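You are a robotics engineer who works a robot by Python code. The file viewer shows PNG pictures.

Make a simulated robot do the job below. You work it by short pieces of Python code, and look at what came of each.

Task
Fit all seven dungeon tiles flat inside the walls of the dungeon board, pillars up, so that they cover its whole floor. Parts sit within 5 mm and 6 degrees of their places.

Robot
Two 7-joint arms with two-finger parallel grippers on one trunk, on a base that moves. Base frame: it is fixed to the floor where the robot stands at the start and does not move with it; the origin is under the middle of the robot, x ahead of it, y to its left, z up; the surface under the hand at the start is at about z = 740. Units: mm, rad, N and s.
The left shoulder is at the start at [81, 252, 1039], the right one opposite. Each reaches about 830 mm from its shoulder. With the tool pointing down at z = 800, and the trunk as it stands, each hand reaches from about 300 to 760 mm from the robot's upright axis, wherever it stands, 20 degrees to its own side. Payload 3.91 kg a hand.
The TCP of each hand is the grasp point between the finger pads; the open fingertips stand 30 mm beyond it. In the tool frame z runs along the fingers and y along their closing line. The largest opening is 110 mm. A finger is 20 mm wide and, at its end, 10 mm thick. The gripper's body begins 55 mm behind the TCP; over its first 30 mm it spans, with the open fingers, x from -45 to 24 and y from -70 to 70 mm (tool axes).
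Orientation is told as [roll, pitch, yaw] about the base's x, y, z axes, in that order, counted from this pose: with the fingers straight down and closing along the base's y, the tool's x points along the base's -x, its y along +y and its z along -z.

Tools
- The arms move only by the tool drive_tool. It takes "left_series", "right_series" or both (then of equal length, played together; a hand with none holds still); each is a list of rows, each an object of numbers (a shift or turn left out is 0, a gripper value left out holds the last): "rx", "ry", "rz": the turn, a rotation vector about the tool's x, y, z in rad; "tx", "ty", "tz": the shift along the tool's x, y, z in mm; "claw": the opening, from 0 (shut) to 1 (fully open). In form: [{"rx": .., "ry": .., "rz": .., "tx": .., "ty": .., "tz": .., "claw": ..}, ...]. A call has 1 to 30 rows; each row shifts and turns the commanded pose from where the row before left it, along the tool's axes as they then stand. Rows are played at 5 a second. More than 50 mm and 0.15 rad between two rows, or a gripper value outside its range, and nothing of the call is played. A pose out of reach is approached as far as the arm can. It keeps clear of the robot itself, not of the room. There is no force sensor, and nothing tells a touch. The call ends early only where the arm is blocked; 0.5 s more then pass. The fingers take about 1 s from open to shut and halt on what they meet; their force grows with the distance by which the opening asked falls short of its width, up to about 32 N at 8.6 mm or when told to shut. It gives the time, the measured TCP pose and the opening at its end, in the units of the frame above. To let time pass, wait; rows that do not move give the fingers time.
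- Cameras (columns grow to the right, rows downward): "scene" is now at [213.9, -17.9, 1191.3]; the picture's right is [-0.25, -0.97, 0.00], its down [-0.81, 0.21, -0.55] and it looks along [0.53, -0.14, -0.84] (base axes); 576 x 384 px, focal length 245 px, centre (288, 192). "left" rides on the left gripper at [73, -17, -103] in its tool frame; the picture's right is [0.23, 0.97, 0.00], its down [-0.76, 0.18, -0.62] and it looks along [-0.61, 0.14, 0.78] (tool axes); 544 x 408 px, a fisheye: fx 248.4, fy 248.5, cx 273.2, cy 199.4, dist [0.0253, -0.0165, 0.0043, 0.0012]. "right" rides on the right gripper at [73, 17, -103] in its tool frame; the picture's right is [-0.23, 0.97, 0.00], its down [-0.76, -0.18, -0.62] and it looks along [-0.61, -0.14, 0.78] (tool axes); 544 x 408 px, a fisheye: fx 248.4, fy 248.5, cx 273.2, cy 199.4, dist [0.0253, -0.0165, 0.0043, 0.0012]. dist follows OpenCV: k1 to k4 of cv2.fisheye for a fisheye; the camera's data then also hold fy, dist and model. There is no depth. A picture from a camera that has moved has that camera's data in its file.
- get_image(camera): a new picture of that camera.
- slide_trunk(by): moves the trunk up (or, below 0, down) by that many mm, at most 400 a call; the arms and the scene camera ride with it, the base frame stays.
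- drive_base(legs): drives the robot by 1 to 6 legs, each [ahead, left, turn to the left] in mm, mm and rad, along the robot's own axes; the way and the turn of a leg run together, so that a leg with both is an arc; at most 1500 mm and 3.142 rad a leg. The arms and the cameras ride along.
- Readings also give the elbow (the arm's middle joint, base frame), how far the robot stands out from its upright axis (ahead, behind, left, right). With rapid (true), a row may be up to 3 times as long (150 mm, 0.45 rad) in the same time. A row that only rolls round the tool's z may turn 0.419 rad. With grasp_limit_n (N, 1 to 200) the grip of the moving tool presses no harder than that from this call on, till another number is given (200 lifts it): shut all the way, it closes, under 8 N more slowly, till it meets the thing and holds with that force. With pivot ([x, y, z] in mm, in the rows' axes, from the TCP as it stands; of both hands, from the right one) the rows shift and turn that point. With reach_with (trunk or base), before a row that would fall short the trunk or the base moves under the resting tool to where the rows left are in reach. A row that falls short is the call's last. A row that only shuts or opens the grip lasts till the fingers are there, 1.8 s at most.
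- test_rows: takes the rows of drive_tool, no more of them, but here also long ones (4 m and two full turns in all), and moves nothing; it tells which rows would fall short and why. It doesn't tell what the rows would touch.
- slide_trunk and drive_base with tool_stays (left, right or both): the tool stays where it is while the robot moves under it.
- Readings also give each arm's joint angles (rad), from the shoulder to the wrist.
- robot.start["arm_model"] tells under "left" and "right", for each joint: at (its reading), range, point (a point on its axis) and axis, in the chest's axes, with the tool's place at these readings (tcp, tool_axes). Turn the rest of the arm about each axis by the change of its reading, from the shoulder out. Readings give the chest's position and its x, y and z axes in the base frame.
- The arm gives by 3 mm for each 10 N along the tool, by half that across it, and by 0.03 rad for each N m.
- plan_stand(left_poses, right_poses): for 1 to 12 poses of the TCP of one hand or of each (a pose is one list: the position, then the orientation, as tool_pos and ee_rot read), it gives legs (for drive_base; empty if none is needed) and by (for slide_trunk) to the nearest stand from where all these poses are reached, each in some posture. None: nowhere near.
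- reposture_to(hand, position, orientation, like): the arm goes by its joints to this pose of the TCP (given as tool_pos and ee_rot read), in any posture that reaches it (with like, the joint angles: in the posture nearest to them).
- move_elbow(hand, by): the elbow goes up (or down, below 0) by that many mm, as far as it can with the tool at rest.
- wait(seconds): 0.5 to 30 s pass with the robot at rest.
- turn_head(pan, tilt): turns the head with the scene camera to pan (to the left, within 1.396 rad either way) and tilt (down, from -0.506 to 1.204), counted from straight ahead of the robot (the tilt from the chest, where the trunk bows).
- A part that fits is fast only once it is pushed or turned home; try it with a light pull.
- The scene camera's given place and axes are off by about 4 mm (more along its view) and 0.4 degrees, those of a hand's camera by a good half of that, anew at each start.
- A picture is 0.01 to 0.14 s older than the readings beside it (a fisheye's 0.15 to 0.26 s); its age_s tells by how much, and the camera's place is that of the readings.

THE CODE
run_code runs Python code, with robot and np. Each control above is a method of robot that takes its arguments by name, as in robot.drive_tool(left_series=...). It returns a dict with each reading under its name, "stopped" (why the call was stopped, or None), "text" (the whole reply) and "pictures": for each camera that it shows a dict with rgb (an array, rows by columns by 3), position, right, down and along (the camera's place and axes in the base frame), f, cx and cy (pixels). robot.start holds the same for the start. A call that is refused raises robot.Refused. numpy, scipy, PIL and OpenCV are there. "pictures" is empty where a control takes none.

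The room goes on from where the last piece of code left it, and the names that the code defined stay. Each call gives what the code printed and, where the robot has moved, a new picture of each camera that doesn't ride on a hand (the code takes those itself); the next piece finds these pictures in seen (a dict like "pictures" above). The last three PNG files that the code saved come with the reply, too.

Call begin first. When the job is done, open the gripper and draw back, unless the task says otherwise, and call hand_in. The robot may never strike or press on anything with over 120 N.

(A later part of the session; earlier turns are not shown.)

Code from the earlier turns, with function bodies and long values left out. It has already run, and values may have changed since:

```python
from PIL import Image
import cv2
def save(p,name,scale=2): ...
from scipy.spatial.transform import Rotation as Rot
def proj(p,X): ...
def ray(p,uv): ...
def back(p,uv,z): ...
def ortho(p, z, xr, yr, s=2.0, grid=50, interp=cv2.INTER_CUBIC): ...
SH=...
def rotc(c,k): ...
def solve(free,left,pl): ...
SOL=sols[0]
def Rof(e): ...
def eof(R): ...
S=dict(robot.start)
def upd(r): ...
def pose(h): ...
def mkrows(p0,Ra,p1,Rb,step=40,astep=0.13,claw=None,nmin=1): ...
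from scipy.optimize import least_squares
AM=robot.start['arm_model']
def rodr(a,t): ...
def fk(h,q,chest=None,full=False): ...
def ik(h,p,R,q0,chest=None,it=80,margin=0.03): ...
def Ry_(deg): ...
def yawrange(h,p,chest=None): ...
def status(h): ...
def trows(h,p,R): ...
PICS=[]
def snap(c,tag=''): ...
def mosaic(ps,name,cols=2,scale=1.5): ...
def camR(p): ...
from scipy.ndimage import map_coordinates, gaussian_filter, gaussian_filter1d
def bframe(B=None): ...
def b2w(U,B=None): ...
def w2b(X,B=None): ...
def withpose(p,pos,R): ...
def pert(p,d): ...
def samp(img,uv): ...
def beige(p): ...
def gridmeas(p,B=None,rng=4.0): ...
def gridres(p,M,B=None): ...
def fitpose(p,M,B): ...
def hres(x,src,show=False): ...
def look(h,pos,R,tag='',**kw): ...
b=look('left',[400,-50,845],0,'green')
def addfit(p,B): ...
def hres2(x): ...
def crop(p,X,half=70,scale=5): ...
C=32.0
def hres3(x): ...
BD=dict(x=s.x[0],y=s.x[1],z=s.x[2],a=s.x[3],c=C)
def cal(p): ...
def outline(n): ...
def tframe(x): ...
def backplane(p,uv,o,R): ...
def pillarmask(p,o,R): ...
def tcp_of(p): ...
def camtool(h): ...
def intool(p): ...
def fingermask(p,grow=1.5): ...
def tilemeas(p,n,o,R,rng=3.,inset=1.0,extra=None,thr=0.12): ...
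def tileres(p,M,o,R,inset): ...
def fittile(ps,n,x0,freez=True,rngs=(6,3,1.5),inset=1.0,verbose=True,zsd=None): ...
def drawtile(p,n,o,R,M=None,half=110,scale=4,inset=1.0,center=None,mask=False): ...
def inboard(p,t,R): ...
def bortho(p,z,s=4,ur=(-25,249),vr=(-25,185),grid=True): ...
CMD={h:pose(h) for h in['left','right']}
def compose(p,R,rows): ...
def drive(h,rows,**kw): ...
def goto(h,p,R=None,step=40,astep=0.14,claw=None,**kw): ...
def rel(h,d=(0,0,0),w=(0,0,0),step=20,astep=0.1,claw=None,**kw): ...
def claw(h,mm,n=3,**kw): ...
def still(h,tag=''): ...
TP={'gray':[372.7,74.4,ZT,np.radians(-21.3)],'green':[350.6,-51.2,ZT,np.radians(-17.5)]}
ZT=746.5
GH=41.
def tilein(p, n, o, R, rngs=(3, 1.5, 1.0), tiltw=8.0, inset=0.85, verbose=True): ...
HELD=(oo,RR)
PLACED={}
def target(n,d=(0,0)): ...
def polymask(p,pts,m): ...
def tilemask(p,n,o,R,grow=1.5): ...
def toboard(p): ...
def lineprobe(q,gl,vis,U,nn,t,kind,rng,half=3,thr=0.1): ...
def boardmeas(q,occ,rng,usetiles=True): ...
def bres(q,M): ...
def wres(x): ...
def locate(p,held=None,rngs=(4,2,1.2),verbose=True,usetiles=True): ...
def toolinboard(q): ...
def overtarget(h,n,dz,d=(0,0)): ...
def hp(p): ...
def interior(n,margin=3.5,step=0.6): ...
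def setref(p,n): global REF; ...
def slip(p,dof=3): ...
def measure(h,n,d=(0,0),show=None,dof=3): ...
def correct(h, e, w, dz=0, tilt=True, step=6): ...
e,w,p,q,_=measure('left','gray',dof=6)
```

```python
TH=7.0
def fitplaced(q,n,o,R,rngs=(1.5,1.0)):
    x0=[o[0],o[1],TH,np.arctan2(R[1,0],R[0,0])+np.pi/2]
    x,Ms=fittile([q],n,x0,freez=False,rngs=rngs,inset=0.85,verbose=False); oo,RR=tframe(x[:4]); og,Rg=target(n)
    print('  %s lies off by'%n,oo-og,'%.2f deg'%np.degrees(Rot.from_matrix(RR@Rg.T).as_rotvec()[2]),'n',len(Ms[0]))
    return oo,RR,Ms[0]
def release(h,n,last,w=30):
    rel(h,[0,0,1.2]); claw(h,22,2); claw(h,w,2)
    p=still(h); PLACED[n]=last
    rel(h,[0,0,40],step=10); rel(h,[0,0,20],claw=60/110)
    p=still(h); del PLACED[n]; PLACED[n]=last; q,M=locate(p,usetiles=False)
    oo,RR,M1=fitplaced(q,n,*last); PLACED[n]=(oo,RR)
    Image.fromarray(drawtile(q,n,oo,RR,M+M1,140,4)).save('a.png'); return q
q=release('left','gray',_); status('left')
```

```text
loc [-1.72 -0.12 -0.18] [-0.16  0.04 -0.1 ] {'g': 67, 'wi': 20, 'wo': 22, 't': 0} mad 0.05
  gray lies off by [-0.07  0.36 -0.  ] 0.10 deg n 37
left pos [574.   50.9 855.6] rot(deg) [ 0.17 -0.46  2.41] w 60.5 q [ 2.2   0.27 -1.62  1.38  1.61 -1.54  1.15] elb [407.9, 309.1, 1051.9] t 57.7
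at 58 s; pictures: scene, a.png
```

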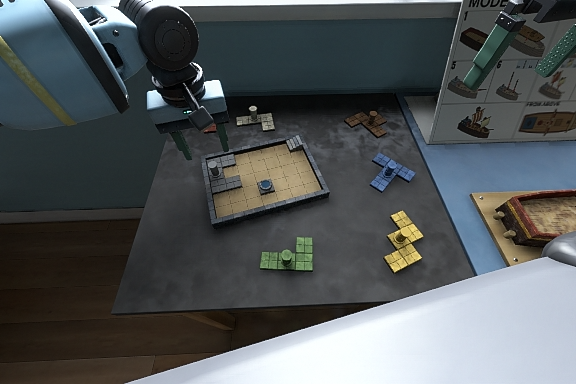

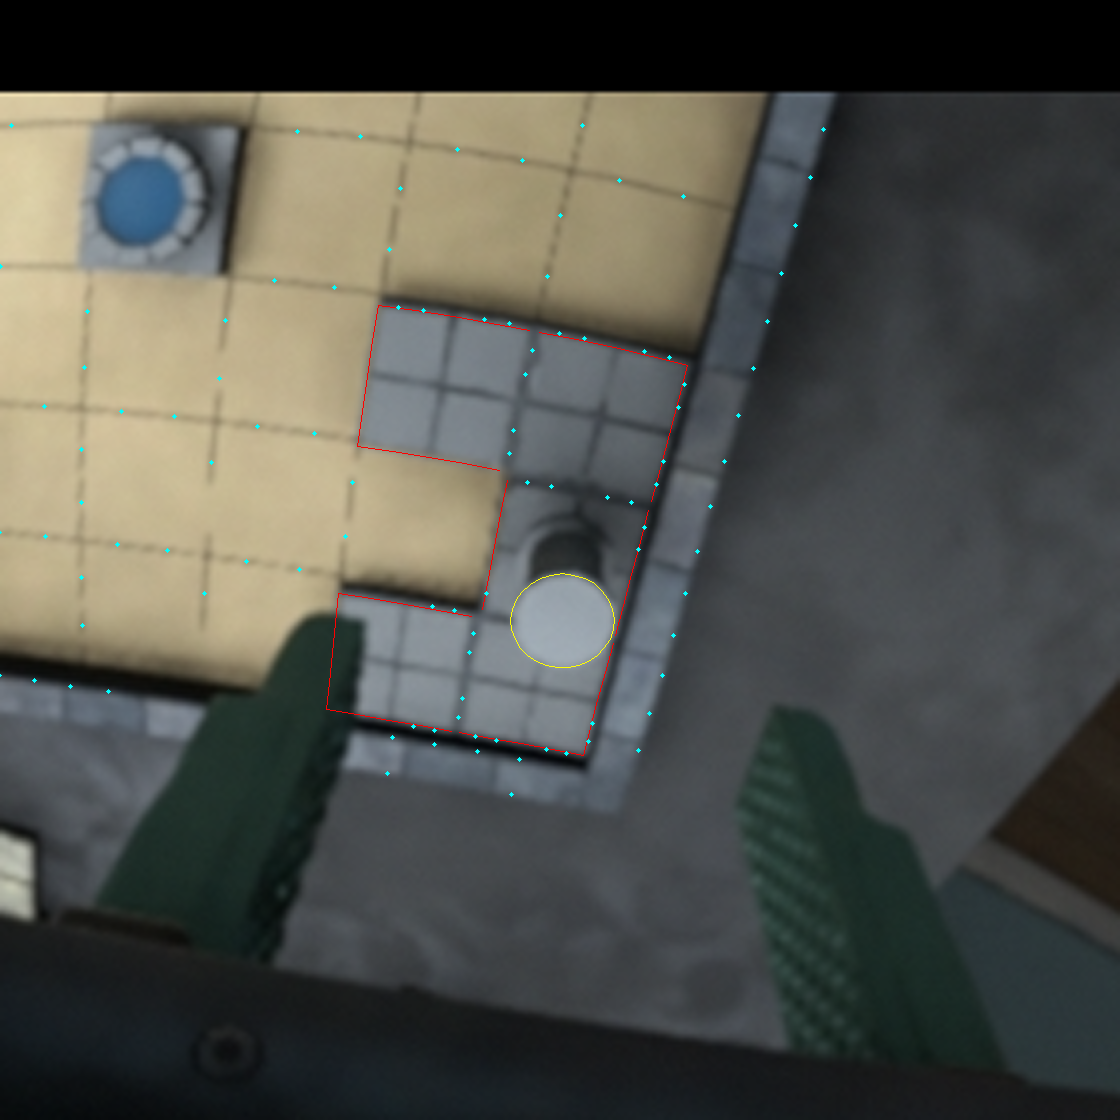

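```python
def rotneeded(n):
    d=np.degrees(BD['a']+SOL[n][0]*np.pi/2-TP[n][3]); return (d+180)%360-180
def hover(h,n,yaw,z=838):
    goto(h,[TP[n][0],TP[n][1],860],yaw,claw=50/110); goto(h,[TP[n][0],TP[n][1],z],yaw)
    return relook(h,n)
def relook(h,n,rngs=(6,3,1.5)):
    p=still(h); status(h)
    x,Ms=fittile([p],n,TP[n],freez=True,inset=0.85,rngs=rngs); t,R=tcp_of(p); print('  tcp',t,'pillar in tool',R.T@(x[:3]-t))
    Image.fromarray(drawtile(p,n,*tframe(x[:4]),Ms[0],130,4)).save('a.png'); return p,x
print(rotneeded('green'))
p,x=hover('left','green',3-rotneeded('green'))
```

```text
110.47238002125266
left pos [350.4 -50.8 838.8] rot(deg) [  -0.29    0.11 -107.14] w 50.2 q [ 2.18  0.08 -1.61  1.96  1.58 -1.54  0.01] elb [418.1, 249.2, 1040.6] t 62.1
green xyz [351.48 -51.15 745.05] yaw -17.24 inset 0.71 n [36] mad 0.12
  tcp [350.83 -51.26 838.67] pillar in tool [ 0.06  1.02 93.63]
at 62 s; pictures: scene, a.png
```

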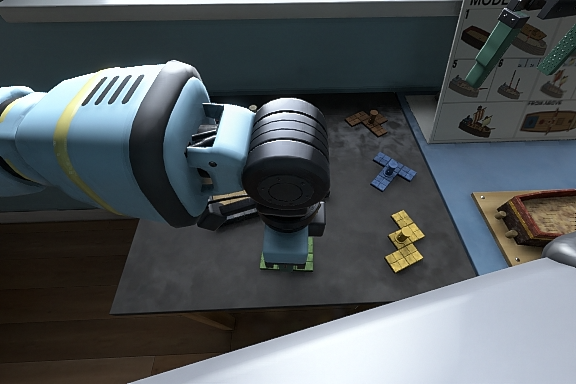

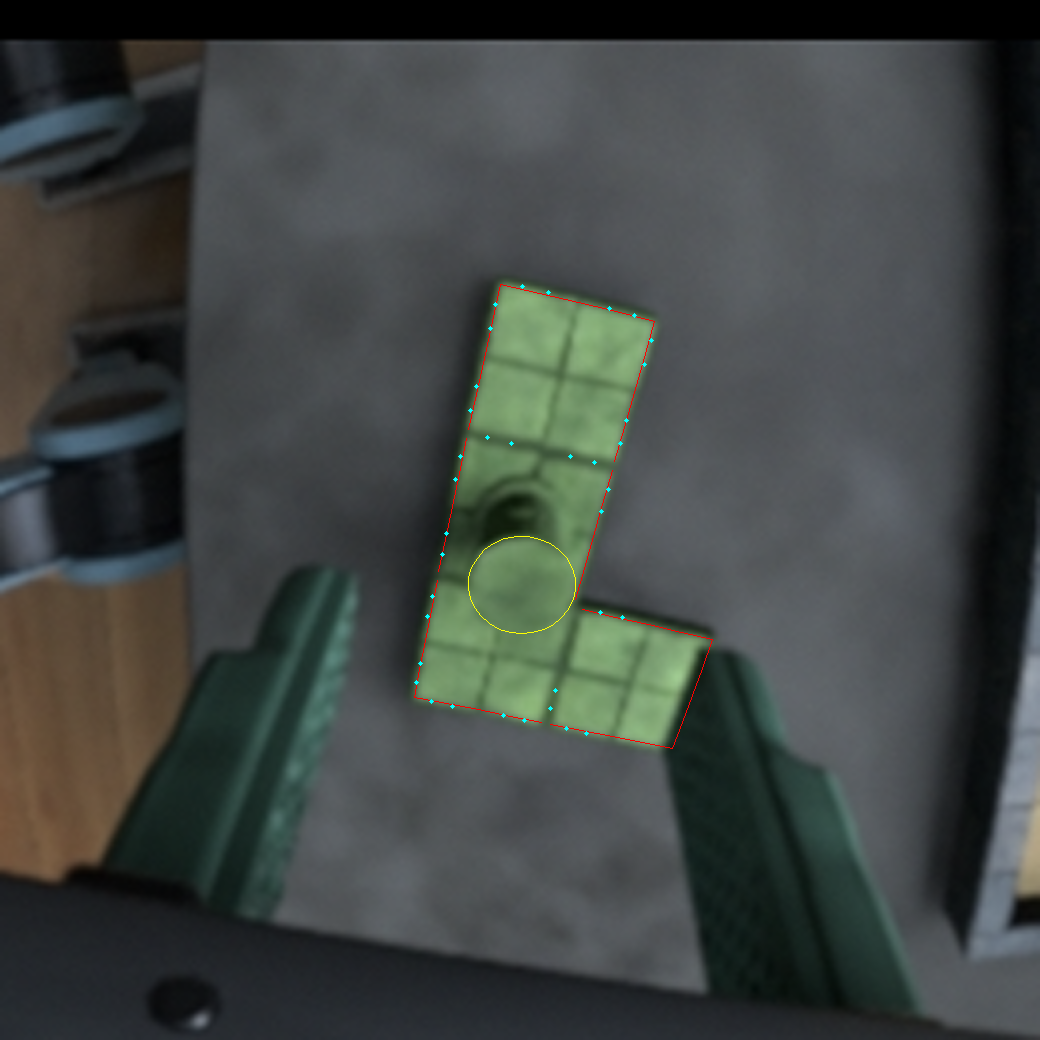

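```python
def grasp(h,n,p,x,yoff=0.0):
    global HELD
    t,R=tcp_of(p); TP[n]=np.r_[x[:2],ZT,x[3]]
    rel(h,[x[0]-t[0],x[1]-t[1],0]); rel(h,[0,0,ZT+GH-t[2]],step=15)
    for i in range(3):
        p=still(h); x,Ms=fittile([p],n,TP[n],freez=True,inset=0.85,rngs=(3,1.5)); t,R=tcp_of(p); d=R.T@(x[:3]-t); print('  pillar in tool',d)
        assert len(Ms[0])>15 and np.hypot(*d[:2])<6
        if np.hypot(d[0]/2,d[1]-yoff)<0.5 and abs(d[2]-GH)<1.5: break
        rel(h,R@[d[0],d[1]-yoff,np.clip(d[2]-GH,-2,2)])
    o_,R_=tframe(x[:4]); HELD=(R.T@(o_-t),R.T@R_)
    claw(h,26,1); claw(h,0,2,grasp_limit_n=25); print('  width',S[h+'_width'])
    assert 15<S[h+'_width']<22
    p=still(h); oo,RR,M=tilein(p,n,*HELD); i1=drawtile(intool(p),n,oo,RR,M,110,3)
    rel(h,[0,0,20],step=10)
    p=still(h); oo,RR,M=tilein(p,n,oo,RR); i2=drawtile(intool(p),n,oo,RR,M,110,3); HELD=(oo,RR); setref(p,n)
    rel(h,[0,0,50],step=20); status(h)
    mosaic([i1,i2],'a.png',2,1)
grasp('left','green',p,x)
```

```text
green xyz [350.44 -50.37 746.63] yaw -17.10 inset 0.87 n [34] mad 0.10
  pillar in tool [ 0.4   0.49 40.79]
green xyz [351.33 -50.93 746.22] yaw -17.18 inset 0.92 n [34] mad 0.12
  pillar in tool [-0.63 -0.56 40.71]
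green xyz [350.59 -51.5  744.89] yaw -17.16 inset 0.87 n [34] mad 0.12
  pillar in tool [ 0.38  0.5  40.95]
  width 17.9
green in tool [-0.72  0.36 41.  ] turn from init [-0.41  0.07  0.88] normal [  0.1   -0.77 -57.29] inset 0.91 n 19 mad 0.09
green in tool [-0.69  0.27 40.94] turn from init [-0.28 -0.04  0.12] normal [  0.14  -1.04 -57.29] inset 0.91 n 19 mad 0.06
left pos [352.  -50.9 857.5] rot(deg) [   0.23    0.23 -107.2 ] w 17.9 q [ 2.2   0.09 -1.58  1.96  1.6  -1.55  0.  ] elb [414.2, 253.3, 1050.9] t 71.9
at 72 s; pictures: scene, a.png
```

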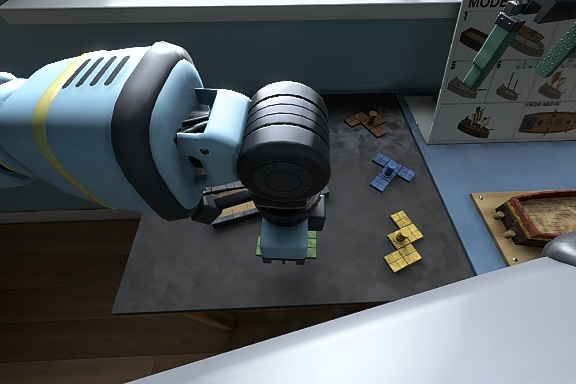

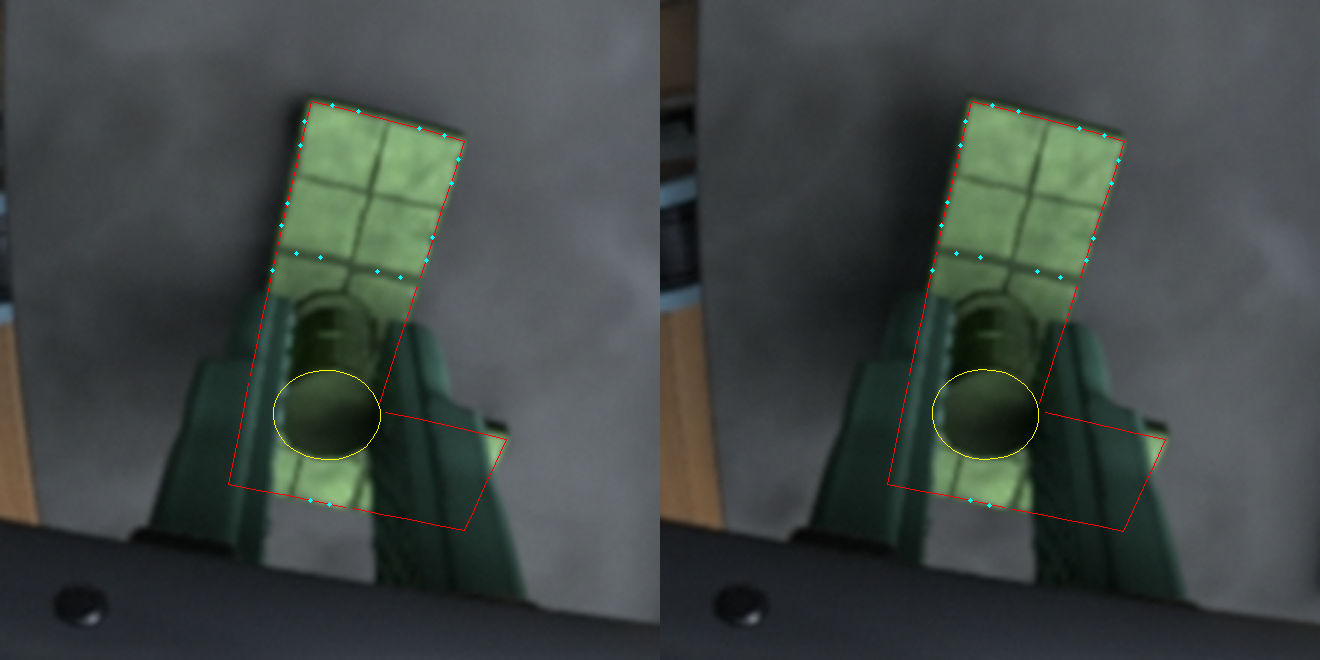

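```python
def texfit(p0,pose0,p1,n,init,margin=2.5,tiltw=150,verbose=True):
    q0=intool(p0); q1=intool(p1); o,R=pose0; U=interior(n,margin=margin,step=0.5)
    uv=proj(q0,o+U@R.T); K=np.ones((5,5),np.uint8)
    ok=samp(1.0-cv2.dilate(fingermask(p0,0.5)|pillarmask(q0,o,R),K),uv)>0.99
    ok&=samp(1.0-cv2.dilate(fingermask(p1,0.5)|pillarmask(q1,*init),K),proj(q1,init[0]+U@init[1].T))>0.99
    U=U[ok]; ref=samp(hp(p0),uv[ok]); H=hp(p1)
    F=lambda x:(o+x[:3],Rot.from_rotvec(x[3:]).as_matrix()@R)
    def f(x):
        oo,RR=F(x); v=samp(H,proj(q1,oo+U@RR.T)); return np.r_[v/v.std()-ref/ref.std(),x[3:5]*tiltw,x[2]*tiltw/100]
    x0=np.r_[init[0]-o,Rot.from_matrix(init[1]@R.T).as_rotvec()]+1e-4
    s=least_squares(f,x0,x_scale=[1,1,1,.02,.02,.02],loss='soft_l1')
    oo,RR=F(s.x)
    if verbose: print('  tex',oo,'turn',np.degrees(s.x[3:]),'normal',RR[:,2]*57.3,'cc %.2f'%(1-(s.fun**2).mean()/2),len(U))
    return oo,RR
pre,post=PICS[-3],PICS[-1]
x,Ms=fittile([cal(pre)],'green',TP['green'],freez=True,inset=0.85,rngs=(3,1.5,1)); t,R=tcp_of(pre); o_,R_=tframe(x[:4]); H0=(R.T@(o_-t),R.T@R_)
print(H0[0],H0[1][:,2]*57.3)
for tw in(10,150,1000):
    h2=texfit(pre,H0,post,'green',HELD,tiltw=tw); print(np.degrees(Rot.from_matrix(h2[1]@HELD[1].T).as_rotvec()))
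_=tilein(post,'green',*H0,tiltw=100)
```

```text
green xyz [350.6  -51.59 744.68] yaw -17.14 inset 0.81 n [35] mad 0.12
[ 0.29  0.53 41.17] [  0.15  -0.36 -57.3 ]
  tex [-0.76  0.72 41.2 ] turn [-0.69  0.36  0.24] normal [ -0.21  -1.05 -57.29] cc 0.97 4107
[-0.01  0.33 -0.78]
  tex [-0.79  0.72 41.21] turn [-0.37  0.24  0.26] normal [ -0.08  -0.73 -57.29] cc 0.97 4107
[ 0.31  0.21 -0.76]
  tex [-0.8   0.71 41.19] turn [-0.01  0.02  0.29] normal [  0.14  -0.37 -57.3 ] cc 0.97 4107
[ 0.67 -0.01 -0.72]
green in tool [-0.7   0.26 40.9 ] turn from init [-0.   -0.    1.08] normal [  0.16  -0.36 -57.3 ] inset 0.90 n 19 mad 0.06
at 72 s; pictures: none, as the robot has not moved
```

```python
def tortho(q,n,o,R,s=6,half=54,inset=0.85):
    a_=np.arange(-half,half,1/s); U,V=np.meshgrid(a_,-a_)
    uv=proj(q,o+np.stack([U,V,0*U],-1)@R.T).astype(np.float32); im=cv2.remap(q['rgb'],uv[...,0],uv[...,1],cv2.INTER_CUBIC)
    T=lambda X:(int(round((X[0]+half)*s)),int(round((half-X[1])*s)))
    for m,nn,t in outline(n)[0]:
        for k in(-14,-5,4,12): cv2.line(im,T(m*C-nn*inset+t*k),T(m*C-nn*inset+t*(k+2)),(255,0,0),1)
    for i in np.arange(-1.5,1.6,.5):
        for j in np.arange(-1.5,1.6,.5): cv2.drawMarker(im,T([i*C,j*C]),(0,255,255),cv2.MARKER_CROSS,7,1)
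    return im
h2=texfit(pre,H0,post,'green',HELD)
mosaic([tortho(intool(pre),'green',*H0),tortho(intool(post),'green',*h2),tortho(intool(post),'green',*HELD),tortho(cal(b),'green',*tframe(fittile([cal(b)],'green',TP['green'],inset=0.85)[0][:4]))],'a.png',2,1)
```

```text
tex [-0.79  0.72 41.21] turn [-0.37  0.24  0.26] normal [ -0.08  -0.73 -57.29] cc 0.97 4107
green xyz [349.93 -50.31 746.98] yaw -17.08 inset 1.04 n [46] mad 0.17
at 72 s; pictures: a.png
```

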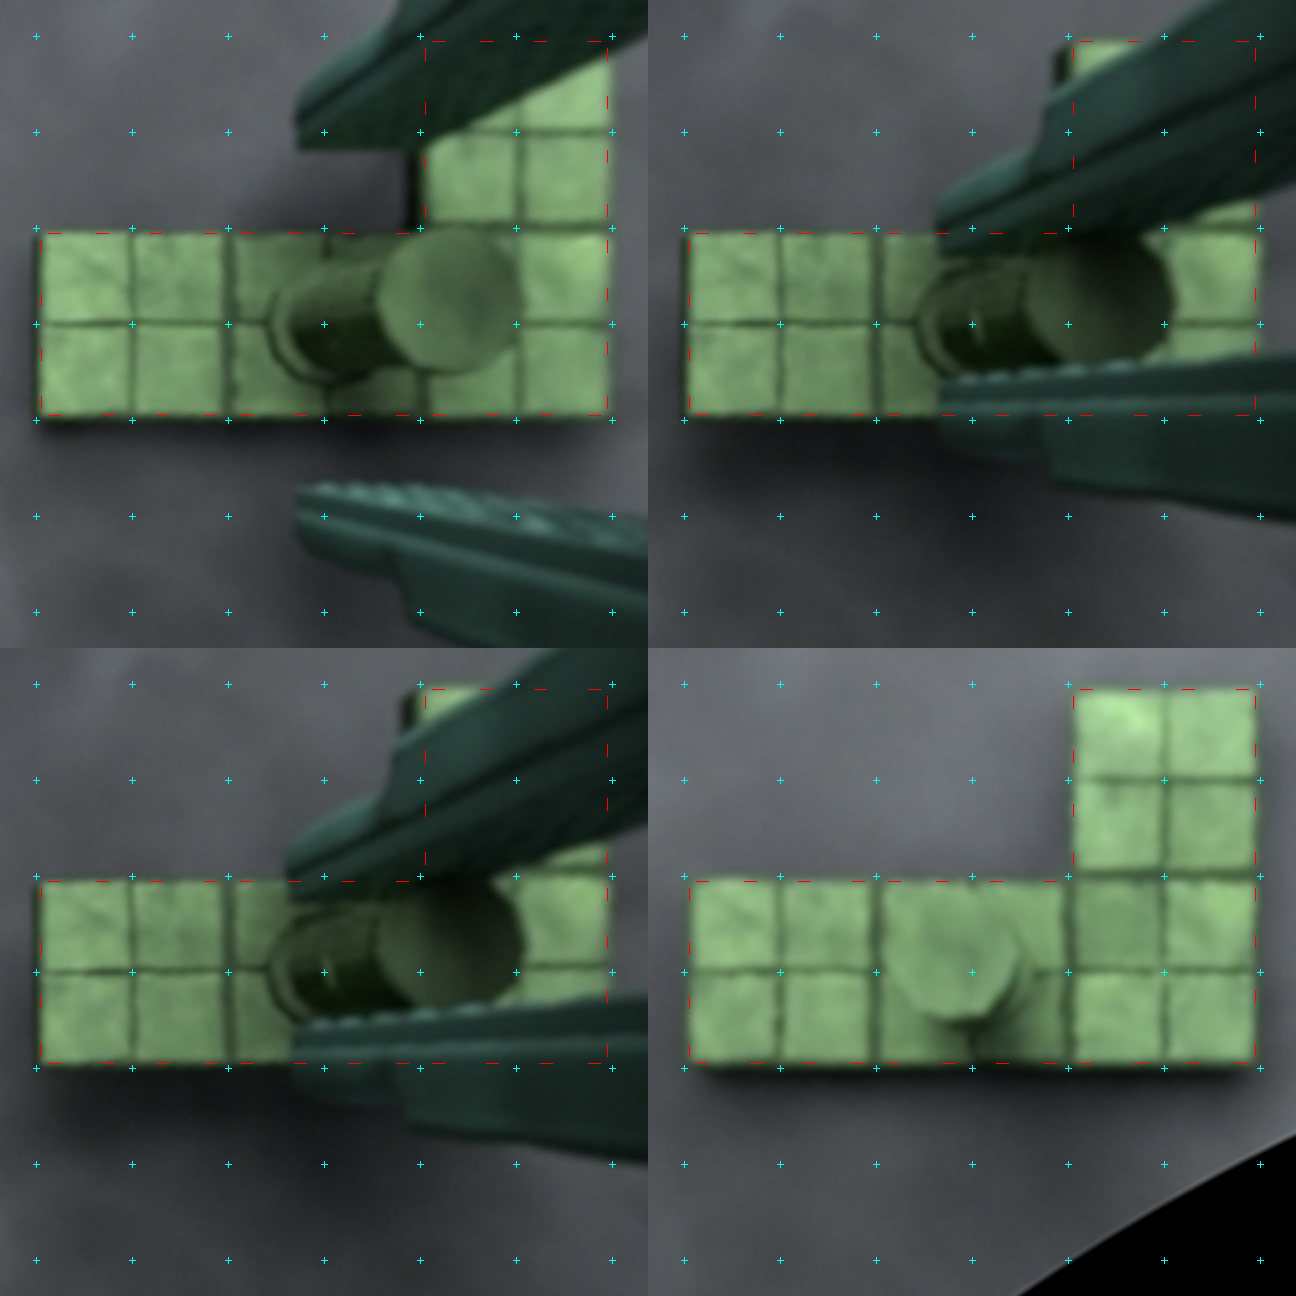

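```python
HELD=h2; setref(post,'green')
def carry(h,n,d=(0,0),via=None):
    pw,Rw=overtarget(h,n,62,d); print('  goal',pw,np.degrees(eof(Rw)))
    goto(h,pw,Rw,step=30,astep=0.12)
    e,w,p,q,L=measure(h,n,d)
    assert np.hypot(*e[:2])<5
    correct(h,e,w,dz=e[2]+18,step=12)
    return align(h,n,d)
def align(h,n,d=(0,0),tol=0.25,N=4):
    for i in range(N):
        e,w,p,q,L=measure(h,n,d,show='a.png')
        if (np.hypot(*e[:2])<tol and abs(np.degrees(w[2]))<0.25) or i==N-1: break
        correct(h,e*0.8,w*0.8,tilt=np.degrees(np.hypot(*w[:2]))>0.5)
    status(h); return e,w,L
e,w,L=carry('left','green')
```

```text
goal [545.01 -15.52 857.69] [-0.73 -0.08  3.09]
  loc [0.16 0.42 0.16] [-0.05 -0.08 -0.1 ] {'g': 56, 'wi': 26, 'wo': 28, 't': 4} mad 0.04
  green: to go [ -1.23  -0.59 -61.41] turn [ 0.03 -0.03 -0.87] | slip [-0.06  0.34] -1.10 deg cc 0.88 | toolz 109.6
  loc [-0.06  0.06  0.65] [-0.03 -0.05 -0.11] {'g': 55, 'wi': 22, 'wo': 27, 't': 3} mad 0.03
  green: to go [ -0.72   0.47 -17.71] turn [0.24 0.42 0.43] | slip [0.02 0.14] -0.79 deg cc 0.88 | toolz 65.9
  loc [-0.51  0.27 -0.66] [ 0.09 -0.14 -0.03] {'g': 55, 'wi': 22, 'wo': 28, 't': 2} mad 0.03
  green: to go [  0.11   0.31 -17.5 ] turn [ 0.3   0.43 -0.02] | slip [-0.    0.13] -0.75 deg cc 0.89 | toolz 65.7
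  loc [ 0.02  2.16 -0.45] [-0.06 -0.04 -0.05] {'g': 55, 'wi': 22, 'wo': 27, 't': 3} mad 0.04
  green: to go [  0.12  -0.84 -17.08] turn [-0.3   0.09 -0.31] | slip [0.02 0.29] -1.04 deg cc 0.88 | toolz 65.3
  loc [-0.71  0.15 -0.51] [-0.06 -0.01 -0.1 ] {'g': 56, 'wi': 21, 'wo': 27, 't': 2} mad 0.03
  green: to go [ -0.32   0.4  -16.87] turn [-0.26  0.09 -0.43] | slip [0.06 0.35] -1.14 deg cc 0.88 | toolz 65.1
left pos [544.5 -16.3 814.5] rot(deg) [-0.74 -0.34  2.46] w 17.9 q [ 2.15  0.13 -1.66  1.37  1.57 -1.47  1.28] elb [415.2, 265.6, 1029.4] t 80.9
at 81 s; pictures: scene, a.png
```

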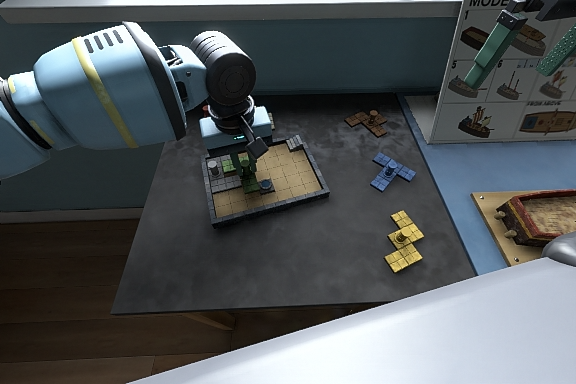

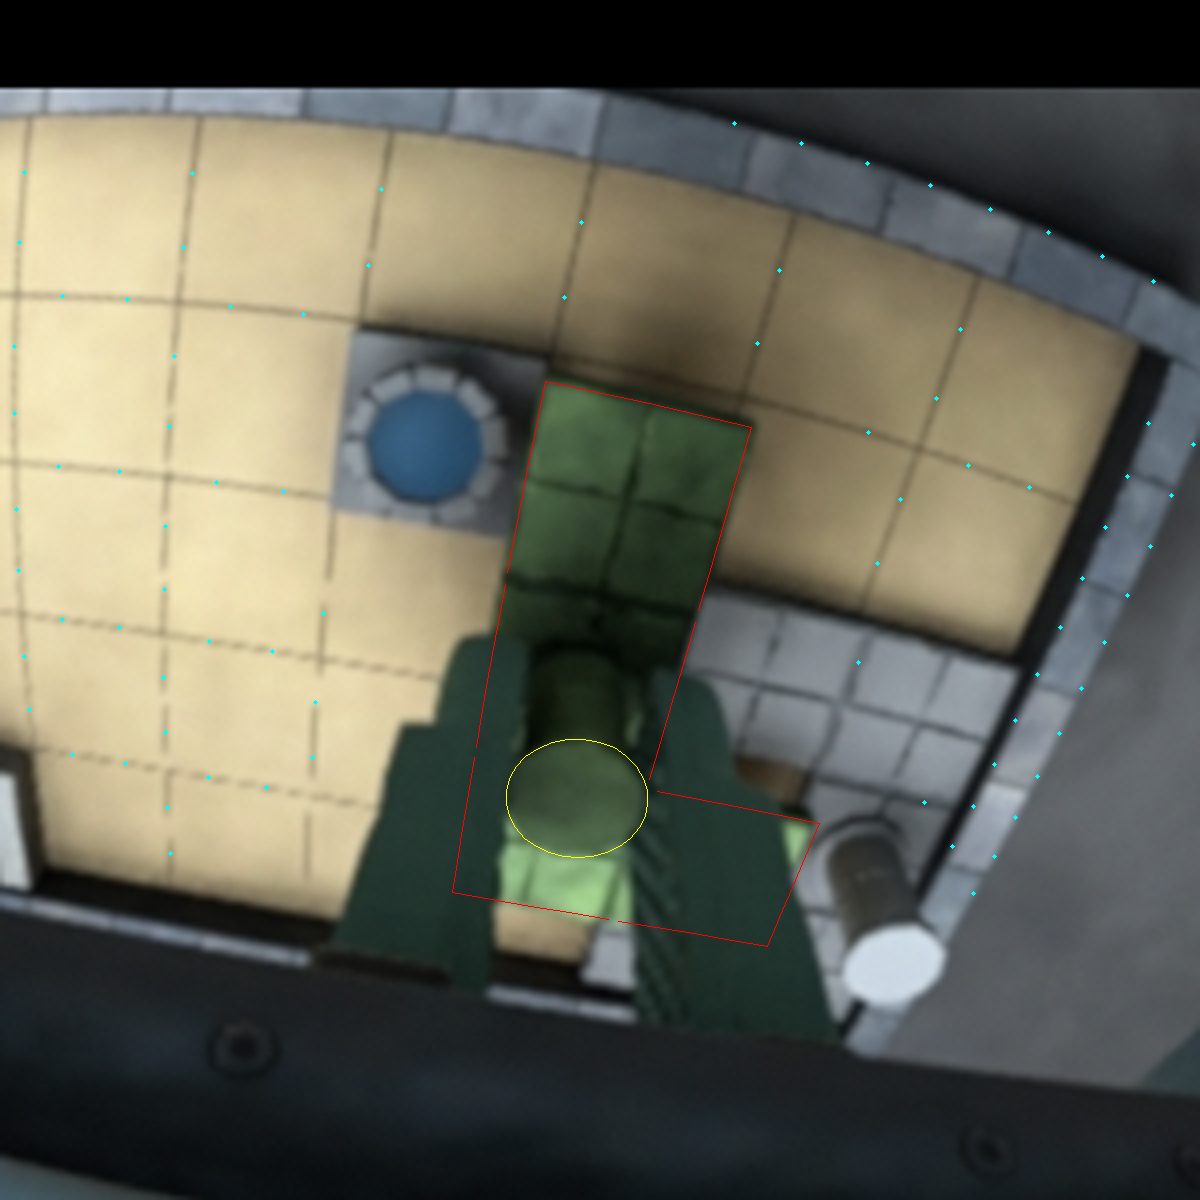

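```python
cur=PICS[-1]
hs,x_,cc=slip(cur)
def bright(im,g=1.6): return np.clip(255*(im/255.)**(1/g),0,255).astype(np.uint8)
mosaic([bright(tortho(intool(post),'green',*HELD)),bright(tortho(intool(cur),'green',*HELD)),bright(tortho(intool(cur),'green',*hs))],'a.png',2,1)
```

```text
at 81 s; pictures: a.png
```

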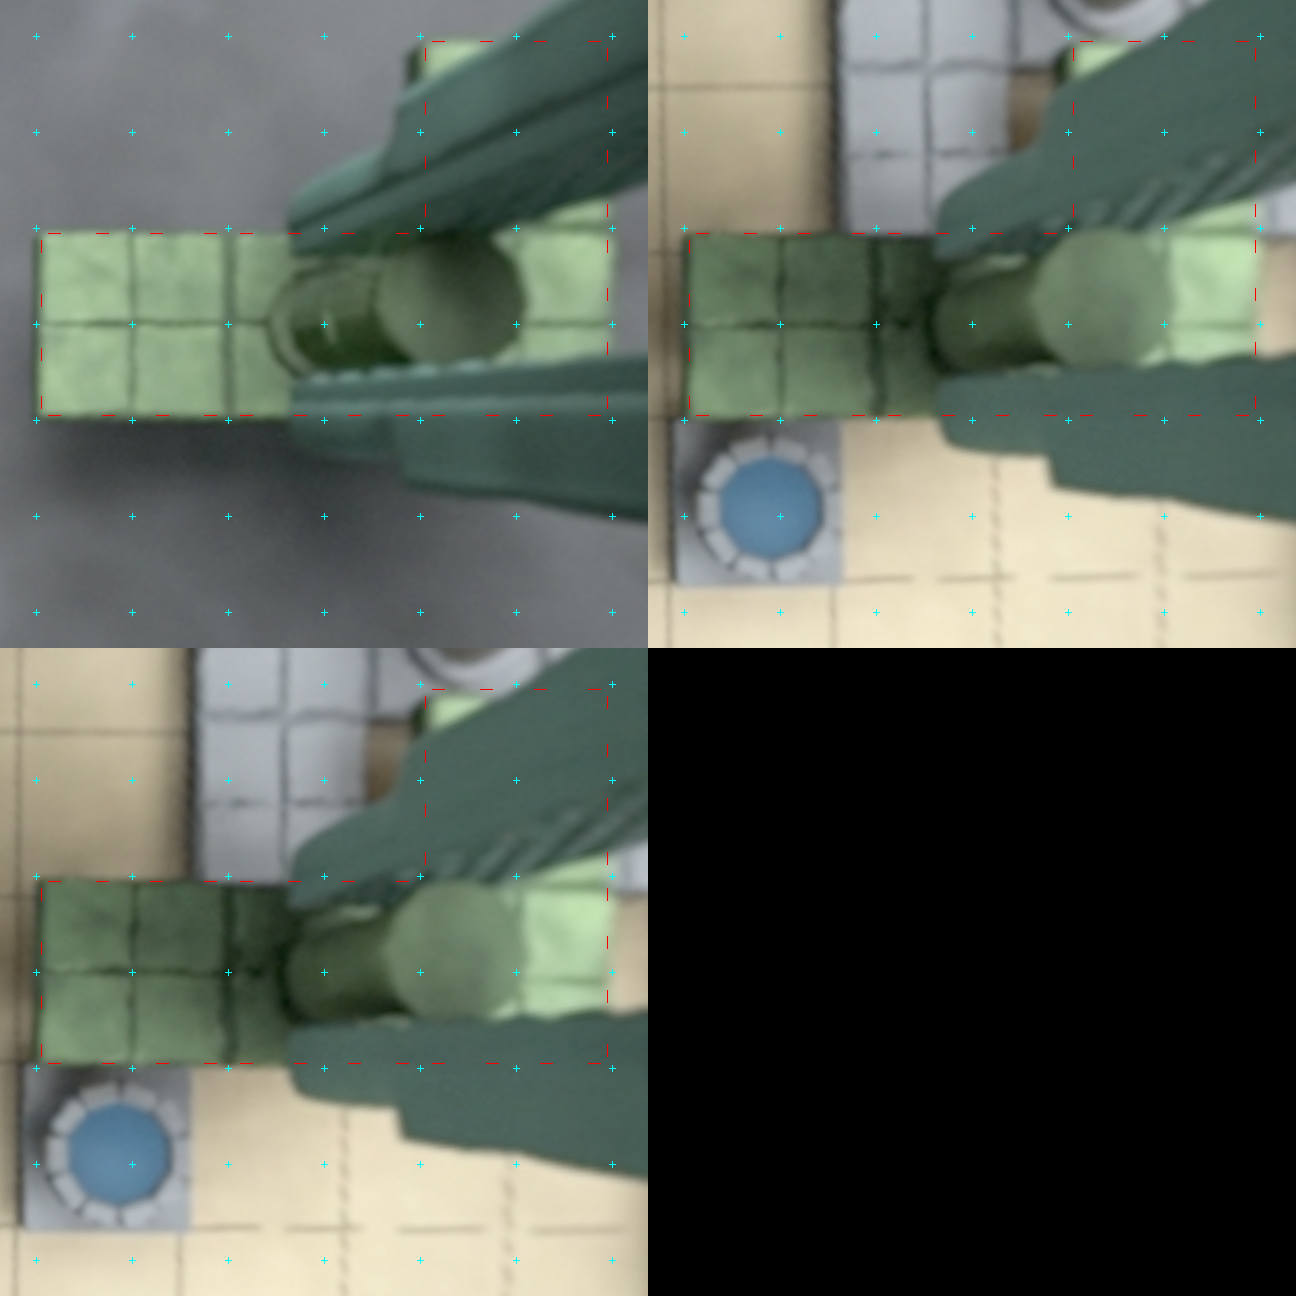

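```python
def slip2(p):
    q=intool(p); o,R=HELD; U,ref=REF; H=hp(p)
    h3,x3,c3=slip(p,3)
    def f(x):
        v=samp(H,proj(q,o+[x[0],x[1],0]+U@R.T)); return v/v.std()-ref/ref.std()
    s=least_squares(f,[1e-3,1e-3],loss='soft_l1'); c2=1-(s.fun**2).mean()/2
    if c3-c2>0.03: print('  (twist used)',c3,c2); return h3,x3,c3
    return (o+[s.x[0],s.x[1],0],R),np.r_[s.x,x3[2]],c2
def measure(h,n,d=(0,0),show=None,dof=3):
    p=still(h); (oo,RR),x_,cc=slip2(p)
    q,M=locate(p,(n,oo,RR)); t,R=toolinboard(q); o=t+R@oo; Rt=R@RR; og,Rg=target(n,d)
    w=Rot.from_matrix(Rg@Rt.T).as_rotvec(); e=og-o
    print('  %s: to go'%n,e,'turn',np.degrees(w),'| slip',x_[:2],'(%.2f deg) cc %.2f'%(np.degrees(x_[2]),cc))
    if show:
        im=drawtile(q,n,o,Rt,M,150,4,center=o+R@[15,0,0]); Image.fromarray(im).save(show)
    return e,w,p,q,(o,Rt)
def lower(h,n,e,w,d=(0,0),stops=(14,9.5,3.5),gain=0.7):
    for z in stops:
        correct(h,e*gain,w*gain,dz=e[2]+z,tilt=False)
        e,w,p,q,L=measure(h,n,d,show='a.png')
        if z>7:
            for i in range(3):
                if np.hypot(*e[:2])+40*abs(w[2])<0.7: break
                correct(h,e*0.6,w*0.6,tilt=False); e,w,p,q,L=measure(h,n,d,show='a.png')
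        if -e[2]>z+1.5 or np.degrees(np.hypot(*w[:2]))>1.5: print('  NOT DOWN as expected'); return e,w,L,False
    correct(h,e*gain,w*gain,dz=e[2]-0.8,tilt=False)
    e,w,p,q,L=measure(h,n,d,show='a.png'); status(h)
    return e,w,L,True
e,w,p,q,L=measure('left','green')
e,w,L,ok=lower('left','green',e,w)
```

```text
loc [-0.71  0.12 -0.52] [-0.05 -0.02 -0.09] {'g': 56, 'wi': 22, 'wo': 27, 't': 3} mad 0.03
  green: to go [ -0.95   0.41 -16.88] turn [-0.27  0.1   0.71] | slip [ 0.05 -0.27] (-1.05 deg) cc 0.86
  loc [-0.06  1.07 -0.92] [ 0.01 -0.09 -0.04] {'g': 55, 'wi': 22, 'wo': 28, 't': 2} mad 0.03
  green: to go [ -0.04   0.04 -14.67] turn [-0.27  0.09  0.72] | slip [-0.01 -0.25] (-1.05 deg) cc 0.86
  loc [-0.66 -0.3  -0.87] [-0.02 -0.15 -0.02] {'g': 55, 'wi': 22, 'wo': 25, 't': 2} mad 0.03
  green: to go [-0.05  0.02 -8.87] turn [-0.29  0.09  0.21] | slip [-0.03 -0.26] (-1.05 deg) cc 0.86
  loc [-0.07 -0.62 -0.01] [-0.08 -0.06 -0.05] {'g': 55, 'wi': 22, 'wo': 26, 't': 2} mad 0.04
  green: to go [-0.03  0.09 -4.05] turn [-0.24  0.08 -0.28] | slip [-0.04 -0.27] (-1.12 deg) cc 0.87
  loc [-0.31 -0.56 -1.03] [-0.02 -0.06 -0.07] {'g': 54, 'wi': 22, 'wo': 24, 't': 2} mad 0.04
  green: to go [0.25 0.03 0.26] turn [-0.28 -0.17  0.14] | slip [ 0.05 -0.2 ] (-0.79 deg) cc 0.87
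left pos [544.1 -14.5 796.1] rot(deg) [-0.46 -0.34  2.98] w 17.9 q [ 2.12  0.13 -1.67  1.36  1.55 -1.45  1.29] elb [412.1, 266.3, 1018.9] t 85.7
at 86 s; pictures: scene, a.png
```

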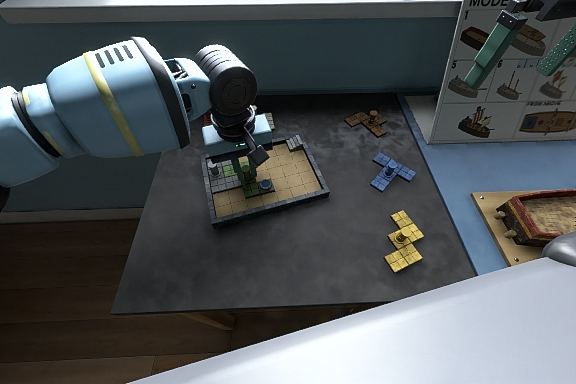

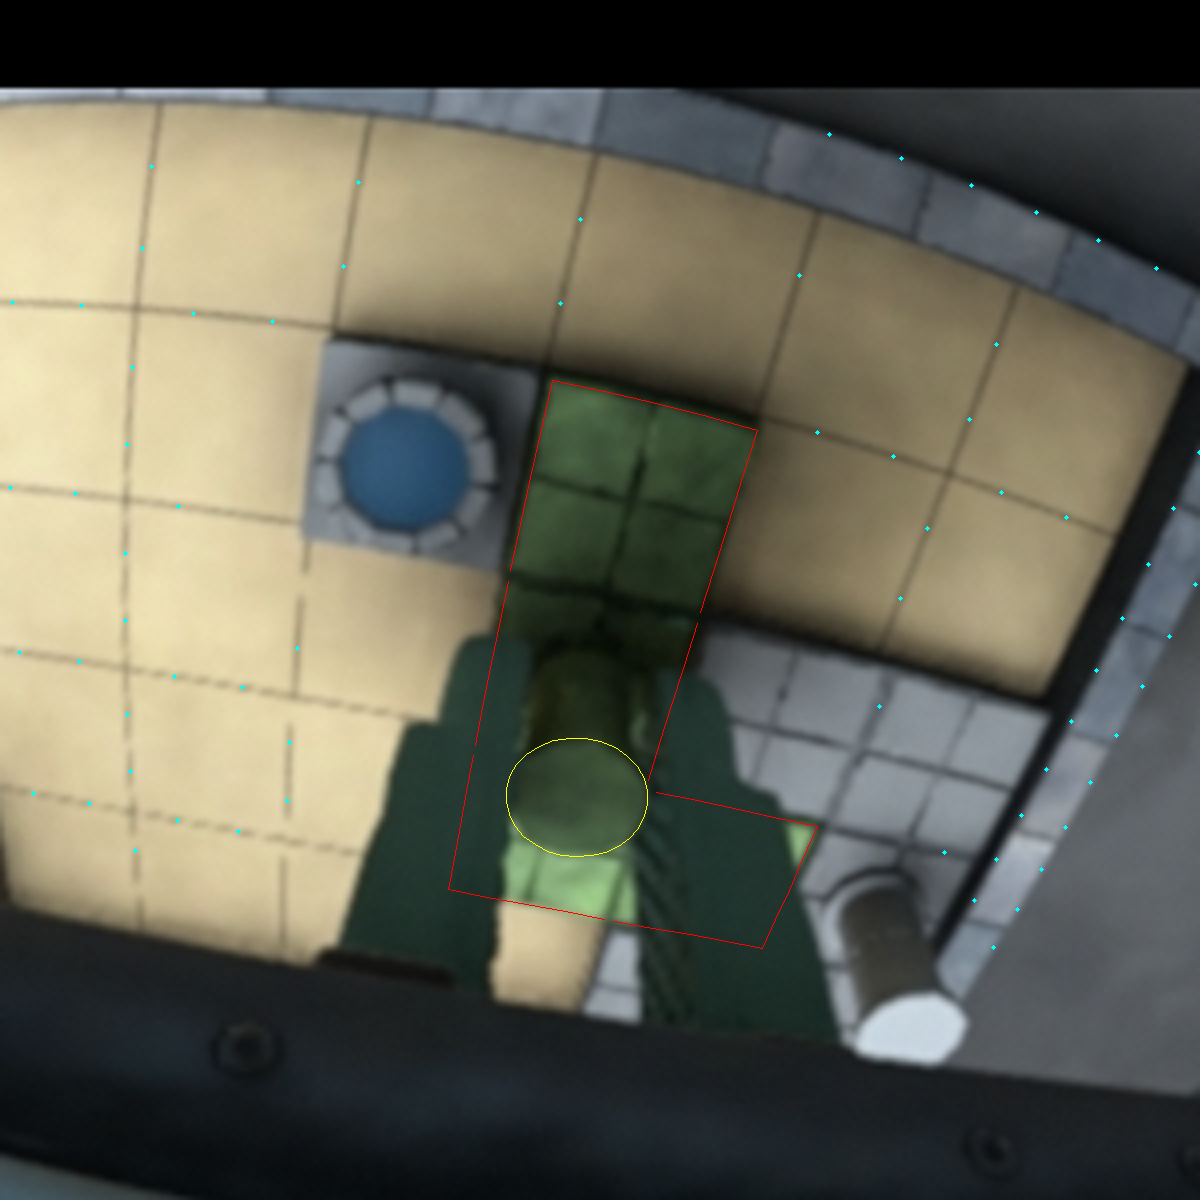

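```python
q=release('left','green',L); status('left')
for h,ps in [('right',[[485,-320,790,0,0,-1.0],[340,-270,790,0,0,0],[580,-45,795,0,0,0],[517,-80,795,0,0,0],[645,-358,790,0,0,-1.2],[583,-110,795,0,0,0]]),
             ('left',[[775,45,790,0,0,-1.6],[775,45,850,0,0,-1.6],[742,-65,790,0,0,1.4],[480,13,795,0,0,0],[520,-145,795,0,0,0]])]:
    print(h,robot.plan_stand(**{h+'_poses':ps})['text'])
for pos,yaw in[([485,-320,860],-57),([580,-45,860],3),([517,-80,860],3),([645,-358,860],-72)]:
    print(trows('right',pos,yaw)['text'])
```

```text
loc [-0.02 -1.32 -0.04] [ 0.03 -0.12 -0.07] {'g': 51, 'wi': 30, 'wo': 29, 't': 0} mad 0.03
  green lies off by [ 0.06 -0.02  0.  ] -0.21 deg n 32
left pos [545.  -13.5 856.3] rot(deg) [-0.69 -0.29  2.92] w 59.7 q [ 2.2   0.14 -1.61  1.38  1.62 -1.53  1.29] elb [411.4, 269.0, 1053.3] t 90.7
right legs: [[0.0, 0.0, 0.262]]
by: 100.0
left legs: [[75.0, 0.0, 0.0], [0.0, 0.0, -0.524]]
by: 0.0
every row is in reach
right hand would fall short: row 5, 6, 7 (row 5: joint 2 at its end (1 is at the shoulder); short by 6.0 mm and 0.0 rad; the last pose is in reach with the trunk moved by 150.0 mm; with reach_with the robot looks for a place from which the rows are in reach)
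right hand would fall short: row 6 (row 6: joint 2 at its end (1 is at the shoulder); short by 56.0 mm and 0.0 rad; the last pose is in reach with the trunk moved by -150.0 mm; with reach_with the robot looks for a place from which the rows are in reach)
every row is in reach
at 91 s; pictures: scene, a.png
```

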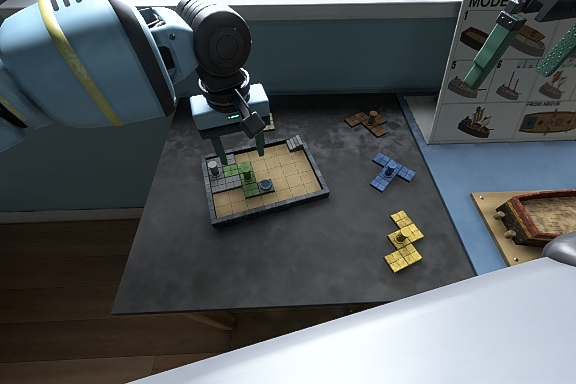

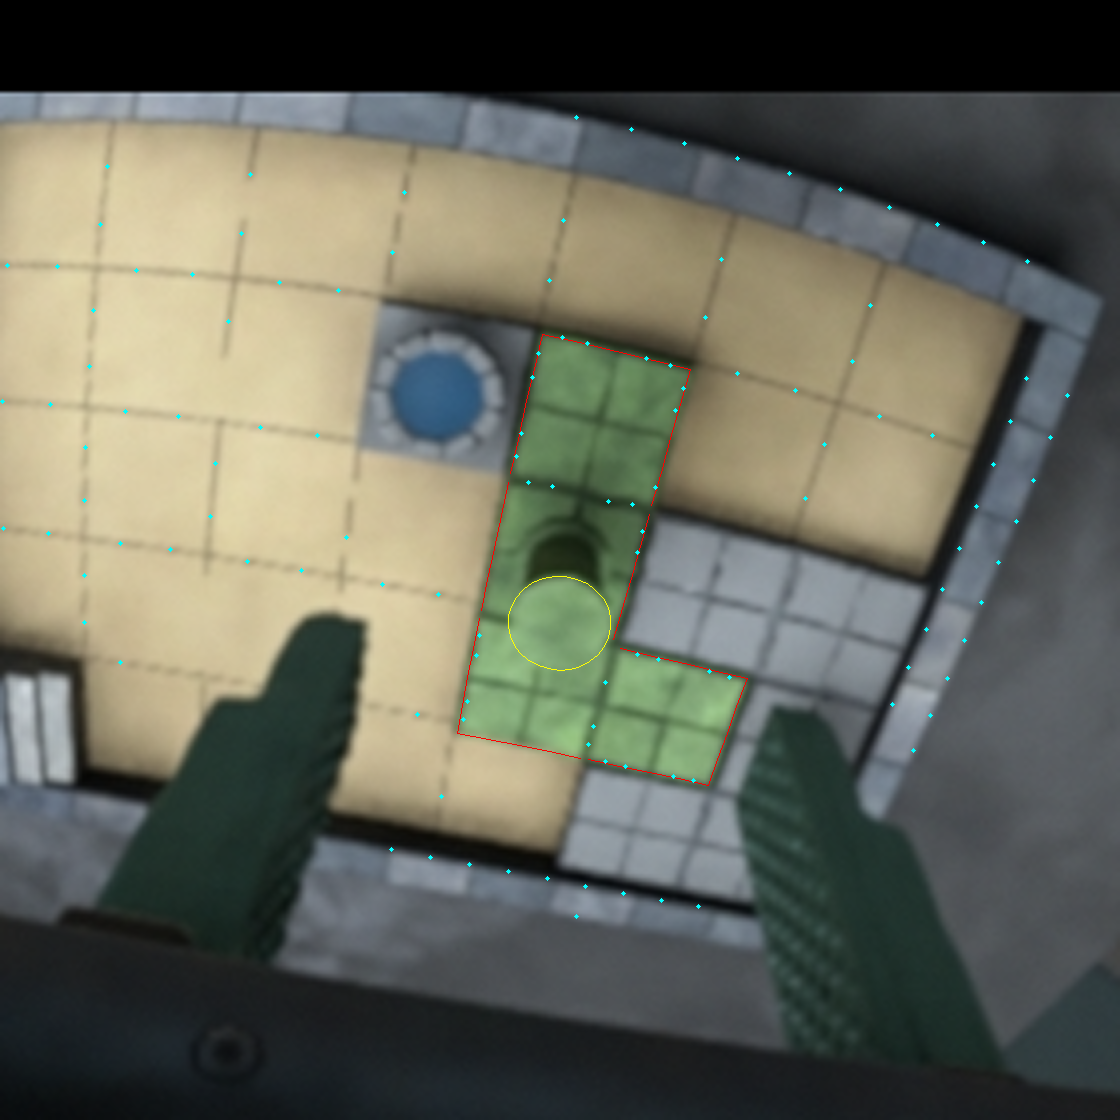

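```python
goto('left',[545,-14,900]); goto('left',[470,290,950],0,claw=1.0); status('left')
import warnings; warnings.filterwarnings('ignore')
rs=np.random.RandomState(0); rg=np.array(AM['right']['range'])
for s3 in(1,-1):
  for s5 in(1,-1):
    for s6 in (1,-1):
        q,ok=ik('right',np.array([470,-290,950.]),Ry_(0),[2.3,0.7,1.6*s3,1.9,1.6*s5,1.6*s6,0],it=100)
        print(ok,q,fk('right',q,full=True)[2][3])
sc=snap('scene')
print('poster foot',back(sc,np.array([[430.,143],[575,140]]),740))
print('wall foot',back(sc,np.array([[180.,96],[395,93]]),740))
print('table front',back(sc,np.array([[112.,313],[380,302]]),740))
print('leg',back(sc,np.array([[233.,328]]),0))
```

```text
left pos [470.1 289.3 951.8] rot(deg) [0.11 0.17 0.17] w 109.5 q [ 2.32  1.02 -1.46  1.97  1.75 -1.77  0.97] elb [276.0, 517.5, 1077.1] t 93.5
False [ 2.21 -0.37  1.34  1.54  1.5   1.98  1.95] [ 400.26 -158.68 1065.09]
False [ 2.94 -0.37  2.45  1.75  0.83  1.17  2.31] [ 321.58 -149.19 1248.26]
True [ 1.97  0.96 -1.02  1.97 -1.51  1.98 -2.15] [ 291.58 -510.   1017.15]
False [ 2.21 -0.37  1.34  1.54 -1.64 -1.98 -1.19] [ 400.28 -158.68 1064.9 ]
False [ 2.21 -0.37  1.34  1.54  1.5   1.98  1.95] [ 400.26 -158.68 1065.09]
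True [ 2.4   1.03 -1.57  1.97  1.77 -1.71  0.96] [ 272.04 -521.51 1090.11]
True [ 2.34  1.03 -1.5   1.97 -1.39  1.75 -2.17] [ 274.45 -521.35 1080.49]
True [ 2.93  0.92 -2.24  1.97 -1.17  1.4  -2.28] [ 250.52 -503.09 1181.77]
poster foot [[ 554.62 -480.99  740.  ]
 [ 469.92 -847.78  740.  ]]
wall foot [[ 913.62  131.8   740.  ]
 [ 765.14 -494.98  740.  ]]
table front [[ 341.52  252.84  740.  ]
 [ 243.93 -188.67  740.  ]]
leg [[358.46 186.83   0.  ]]
at 93 s; pictures: scene
```

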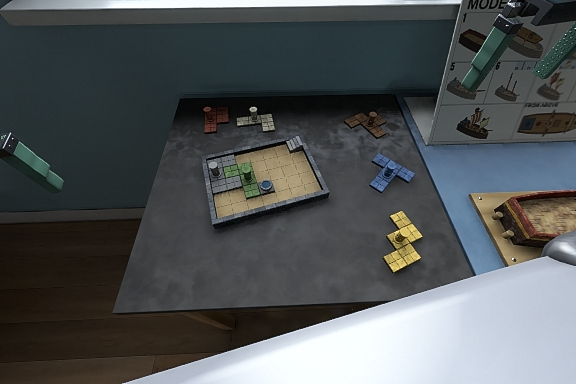

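```python
CMD['right']=pose('right')
goto('right',[450,-320,980],0); status('right')
r=upd(robot.move_elbow(hand='right',by=-130)); print(r['stopped']); status('right')
CMD['right']=pose('right')
for pos,yaw in[([485,-320,790],-57),([580,-45,795],3),([517,-80,795],3),([645,-358,790],-72),([340,-270,790],8)]:
    print(trows('right',pos,yaw)['text'])
```

```text
right pos [ 450.5 -322.   978.7] rot(deg) [-0.06  0.   -0.06] w 110.1 q [ 0.13  2.29  0.53  2.    2.15 -1.3   0.69] elb [203.9, -490.7, 1235.3] t 94.6
None
right pos [ 450.5 -322.5  979. ] rot(deg) [ 0.06  0.   -0.17] w 110.1 q [-0.55  2.02  1.46  1.99  1.86 -1.75  0.89] elb [238.2, -538.1, 1106.9] t 96.6
every row is in reach
right hand would fall short: row 4, 5, 6 (row 4: joint 2 at its end (1 is at the shoulder); short by 11.0 mm and 0.0 rad; another posture of the arm reaches the last pose; with reach_with the robot looks for a place from which the rows are in reach)
right hand would fall short: row 5, 6 (row 5: joint 2 at its end (1 is at the shoulder); short by 13.0 mm and 0.0 rad; another posture of the arm reaches the last pose; with reach_with the robot looks for a place from which the rows are in reach)
every row is in reach
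every row is in reach
at 97 s; pictures: scene
```

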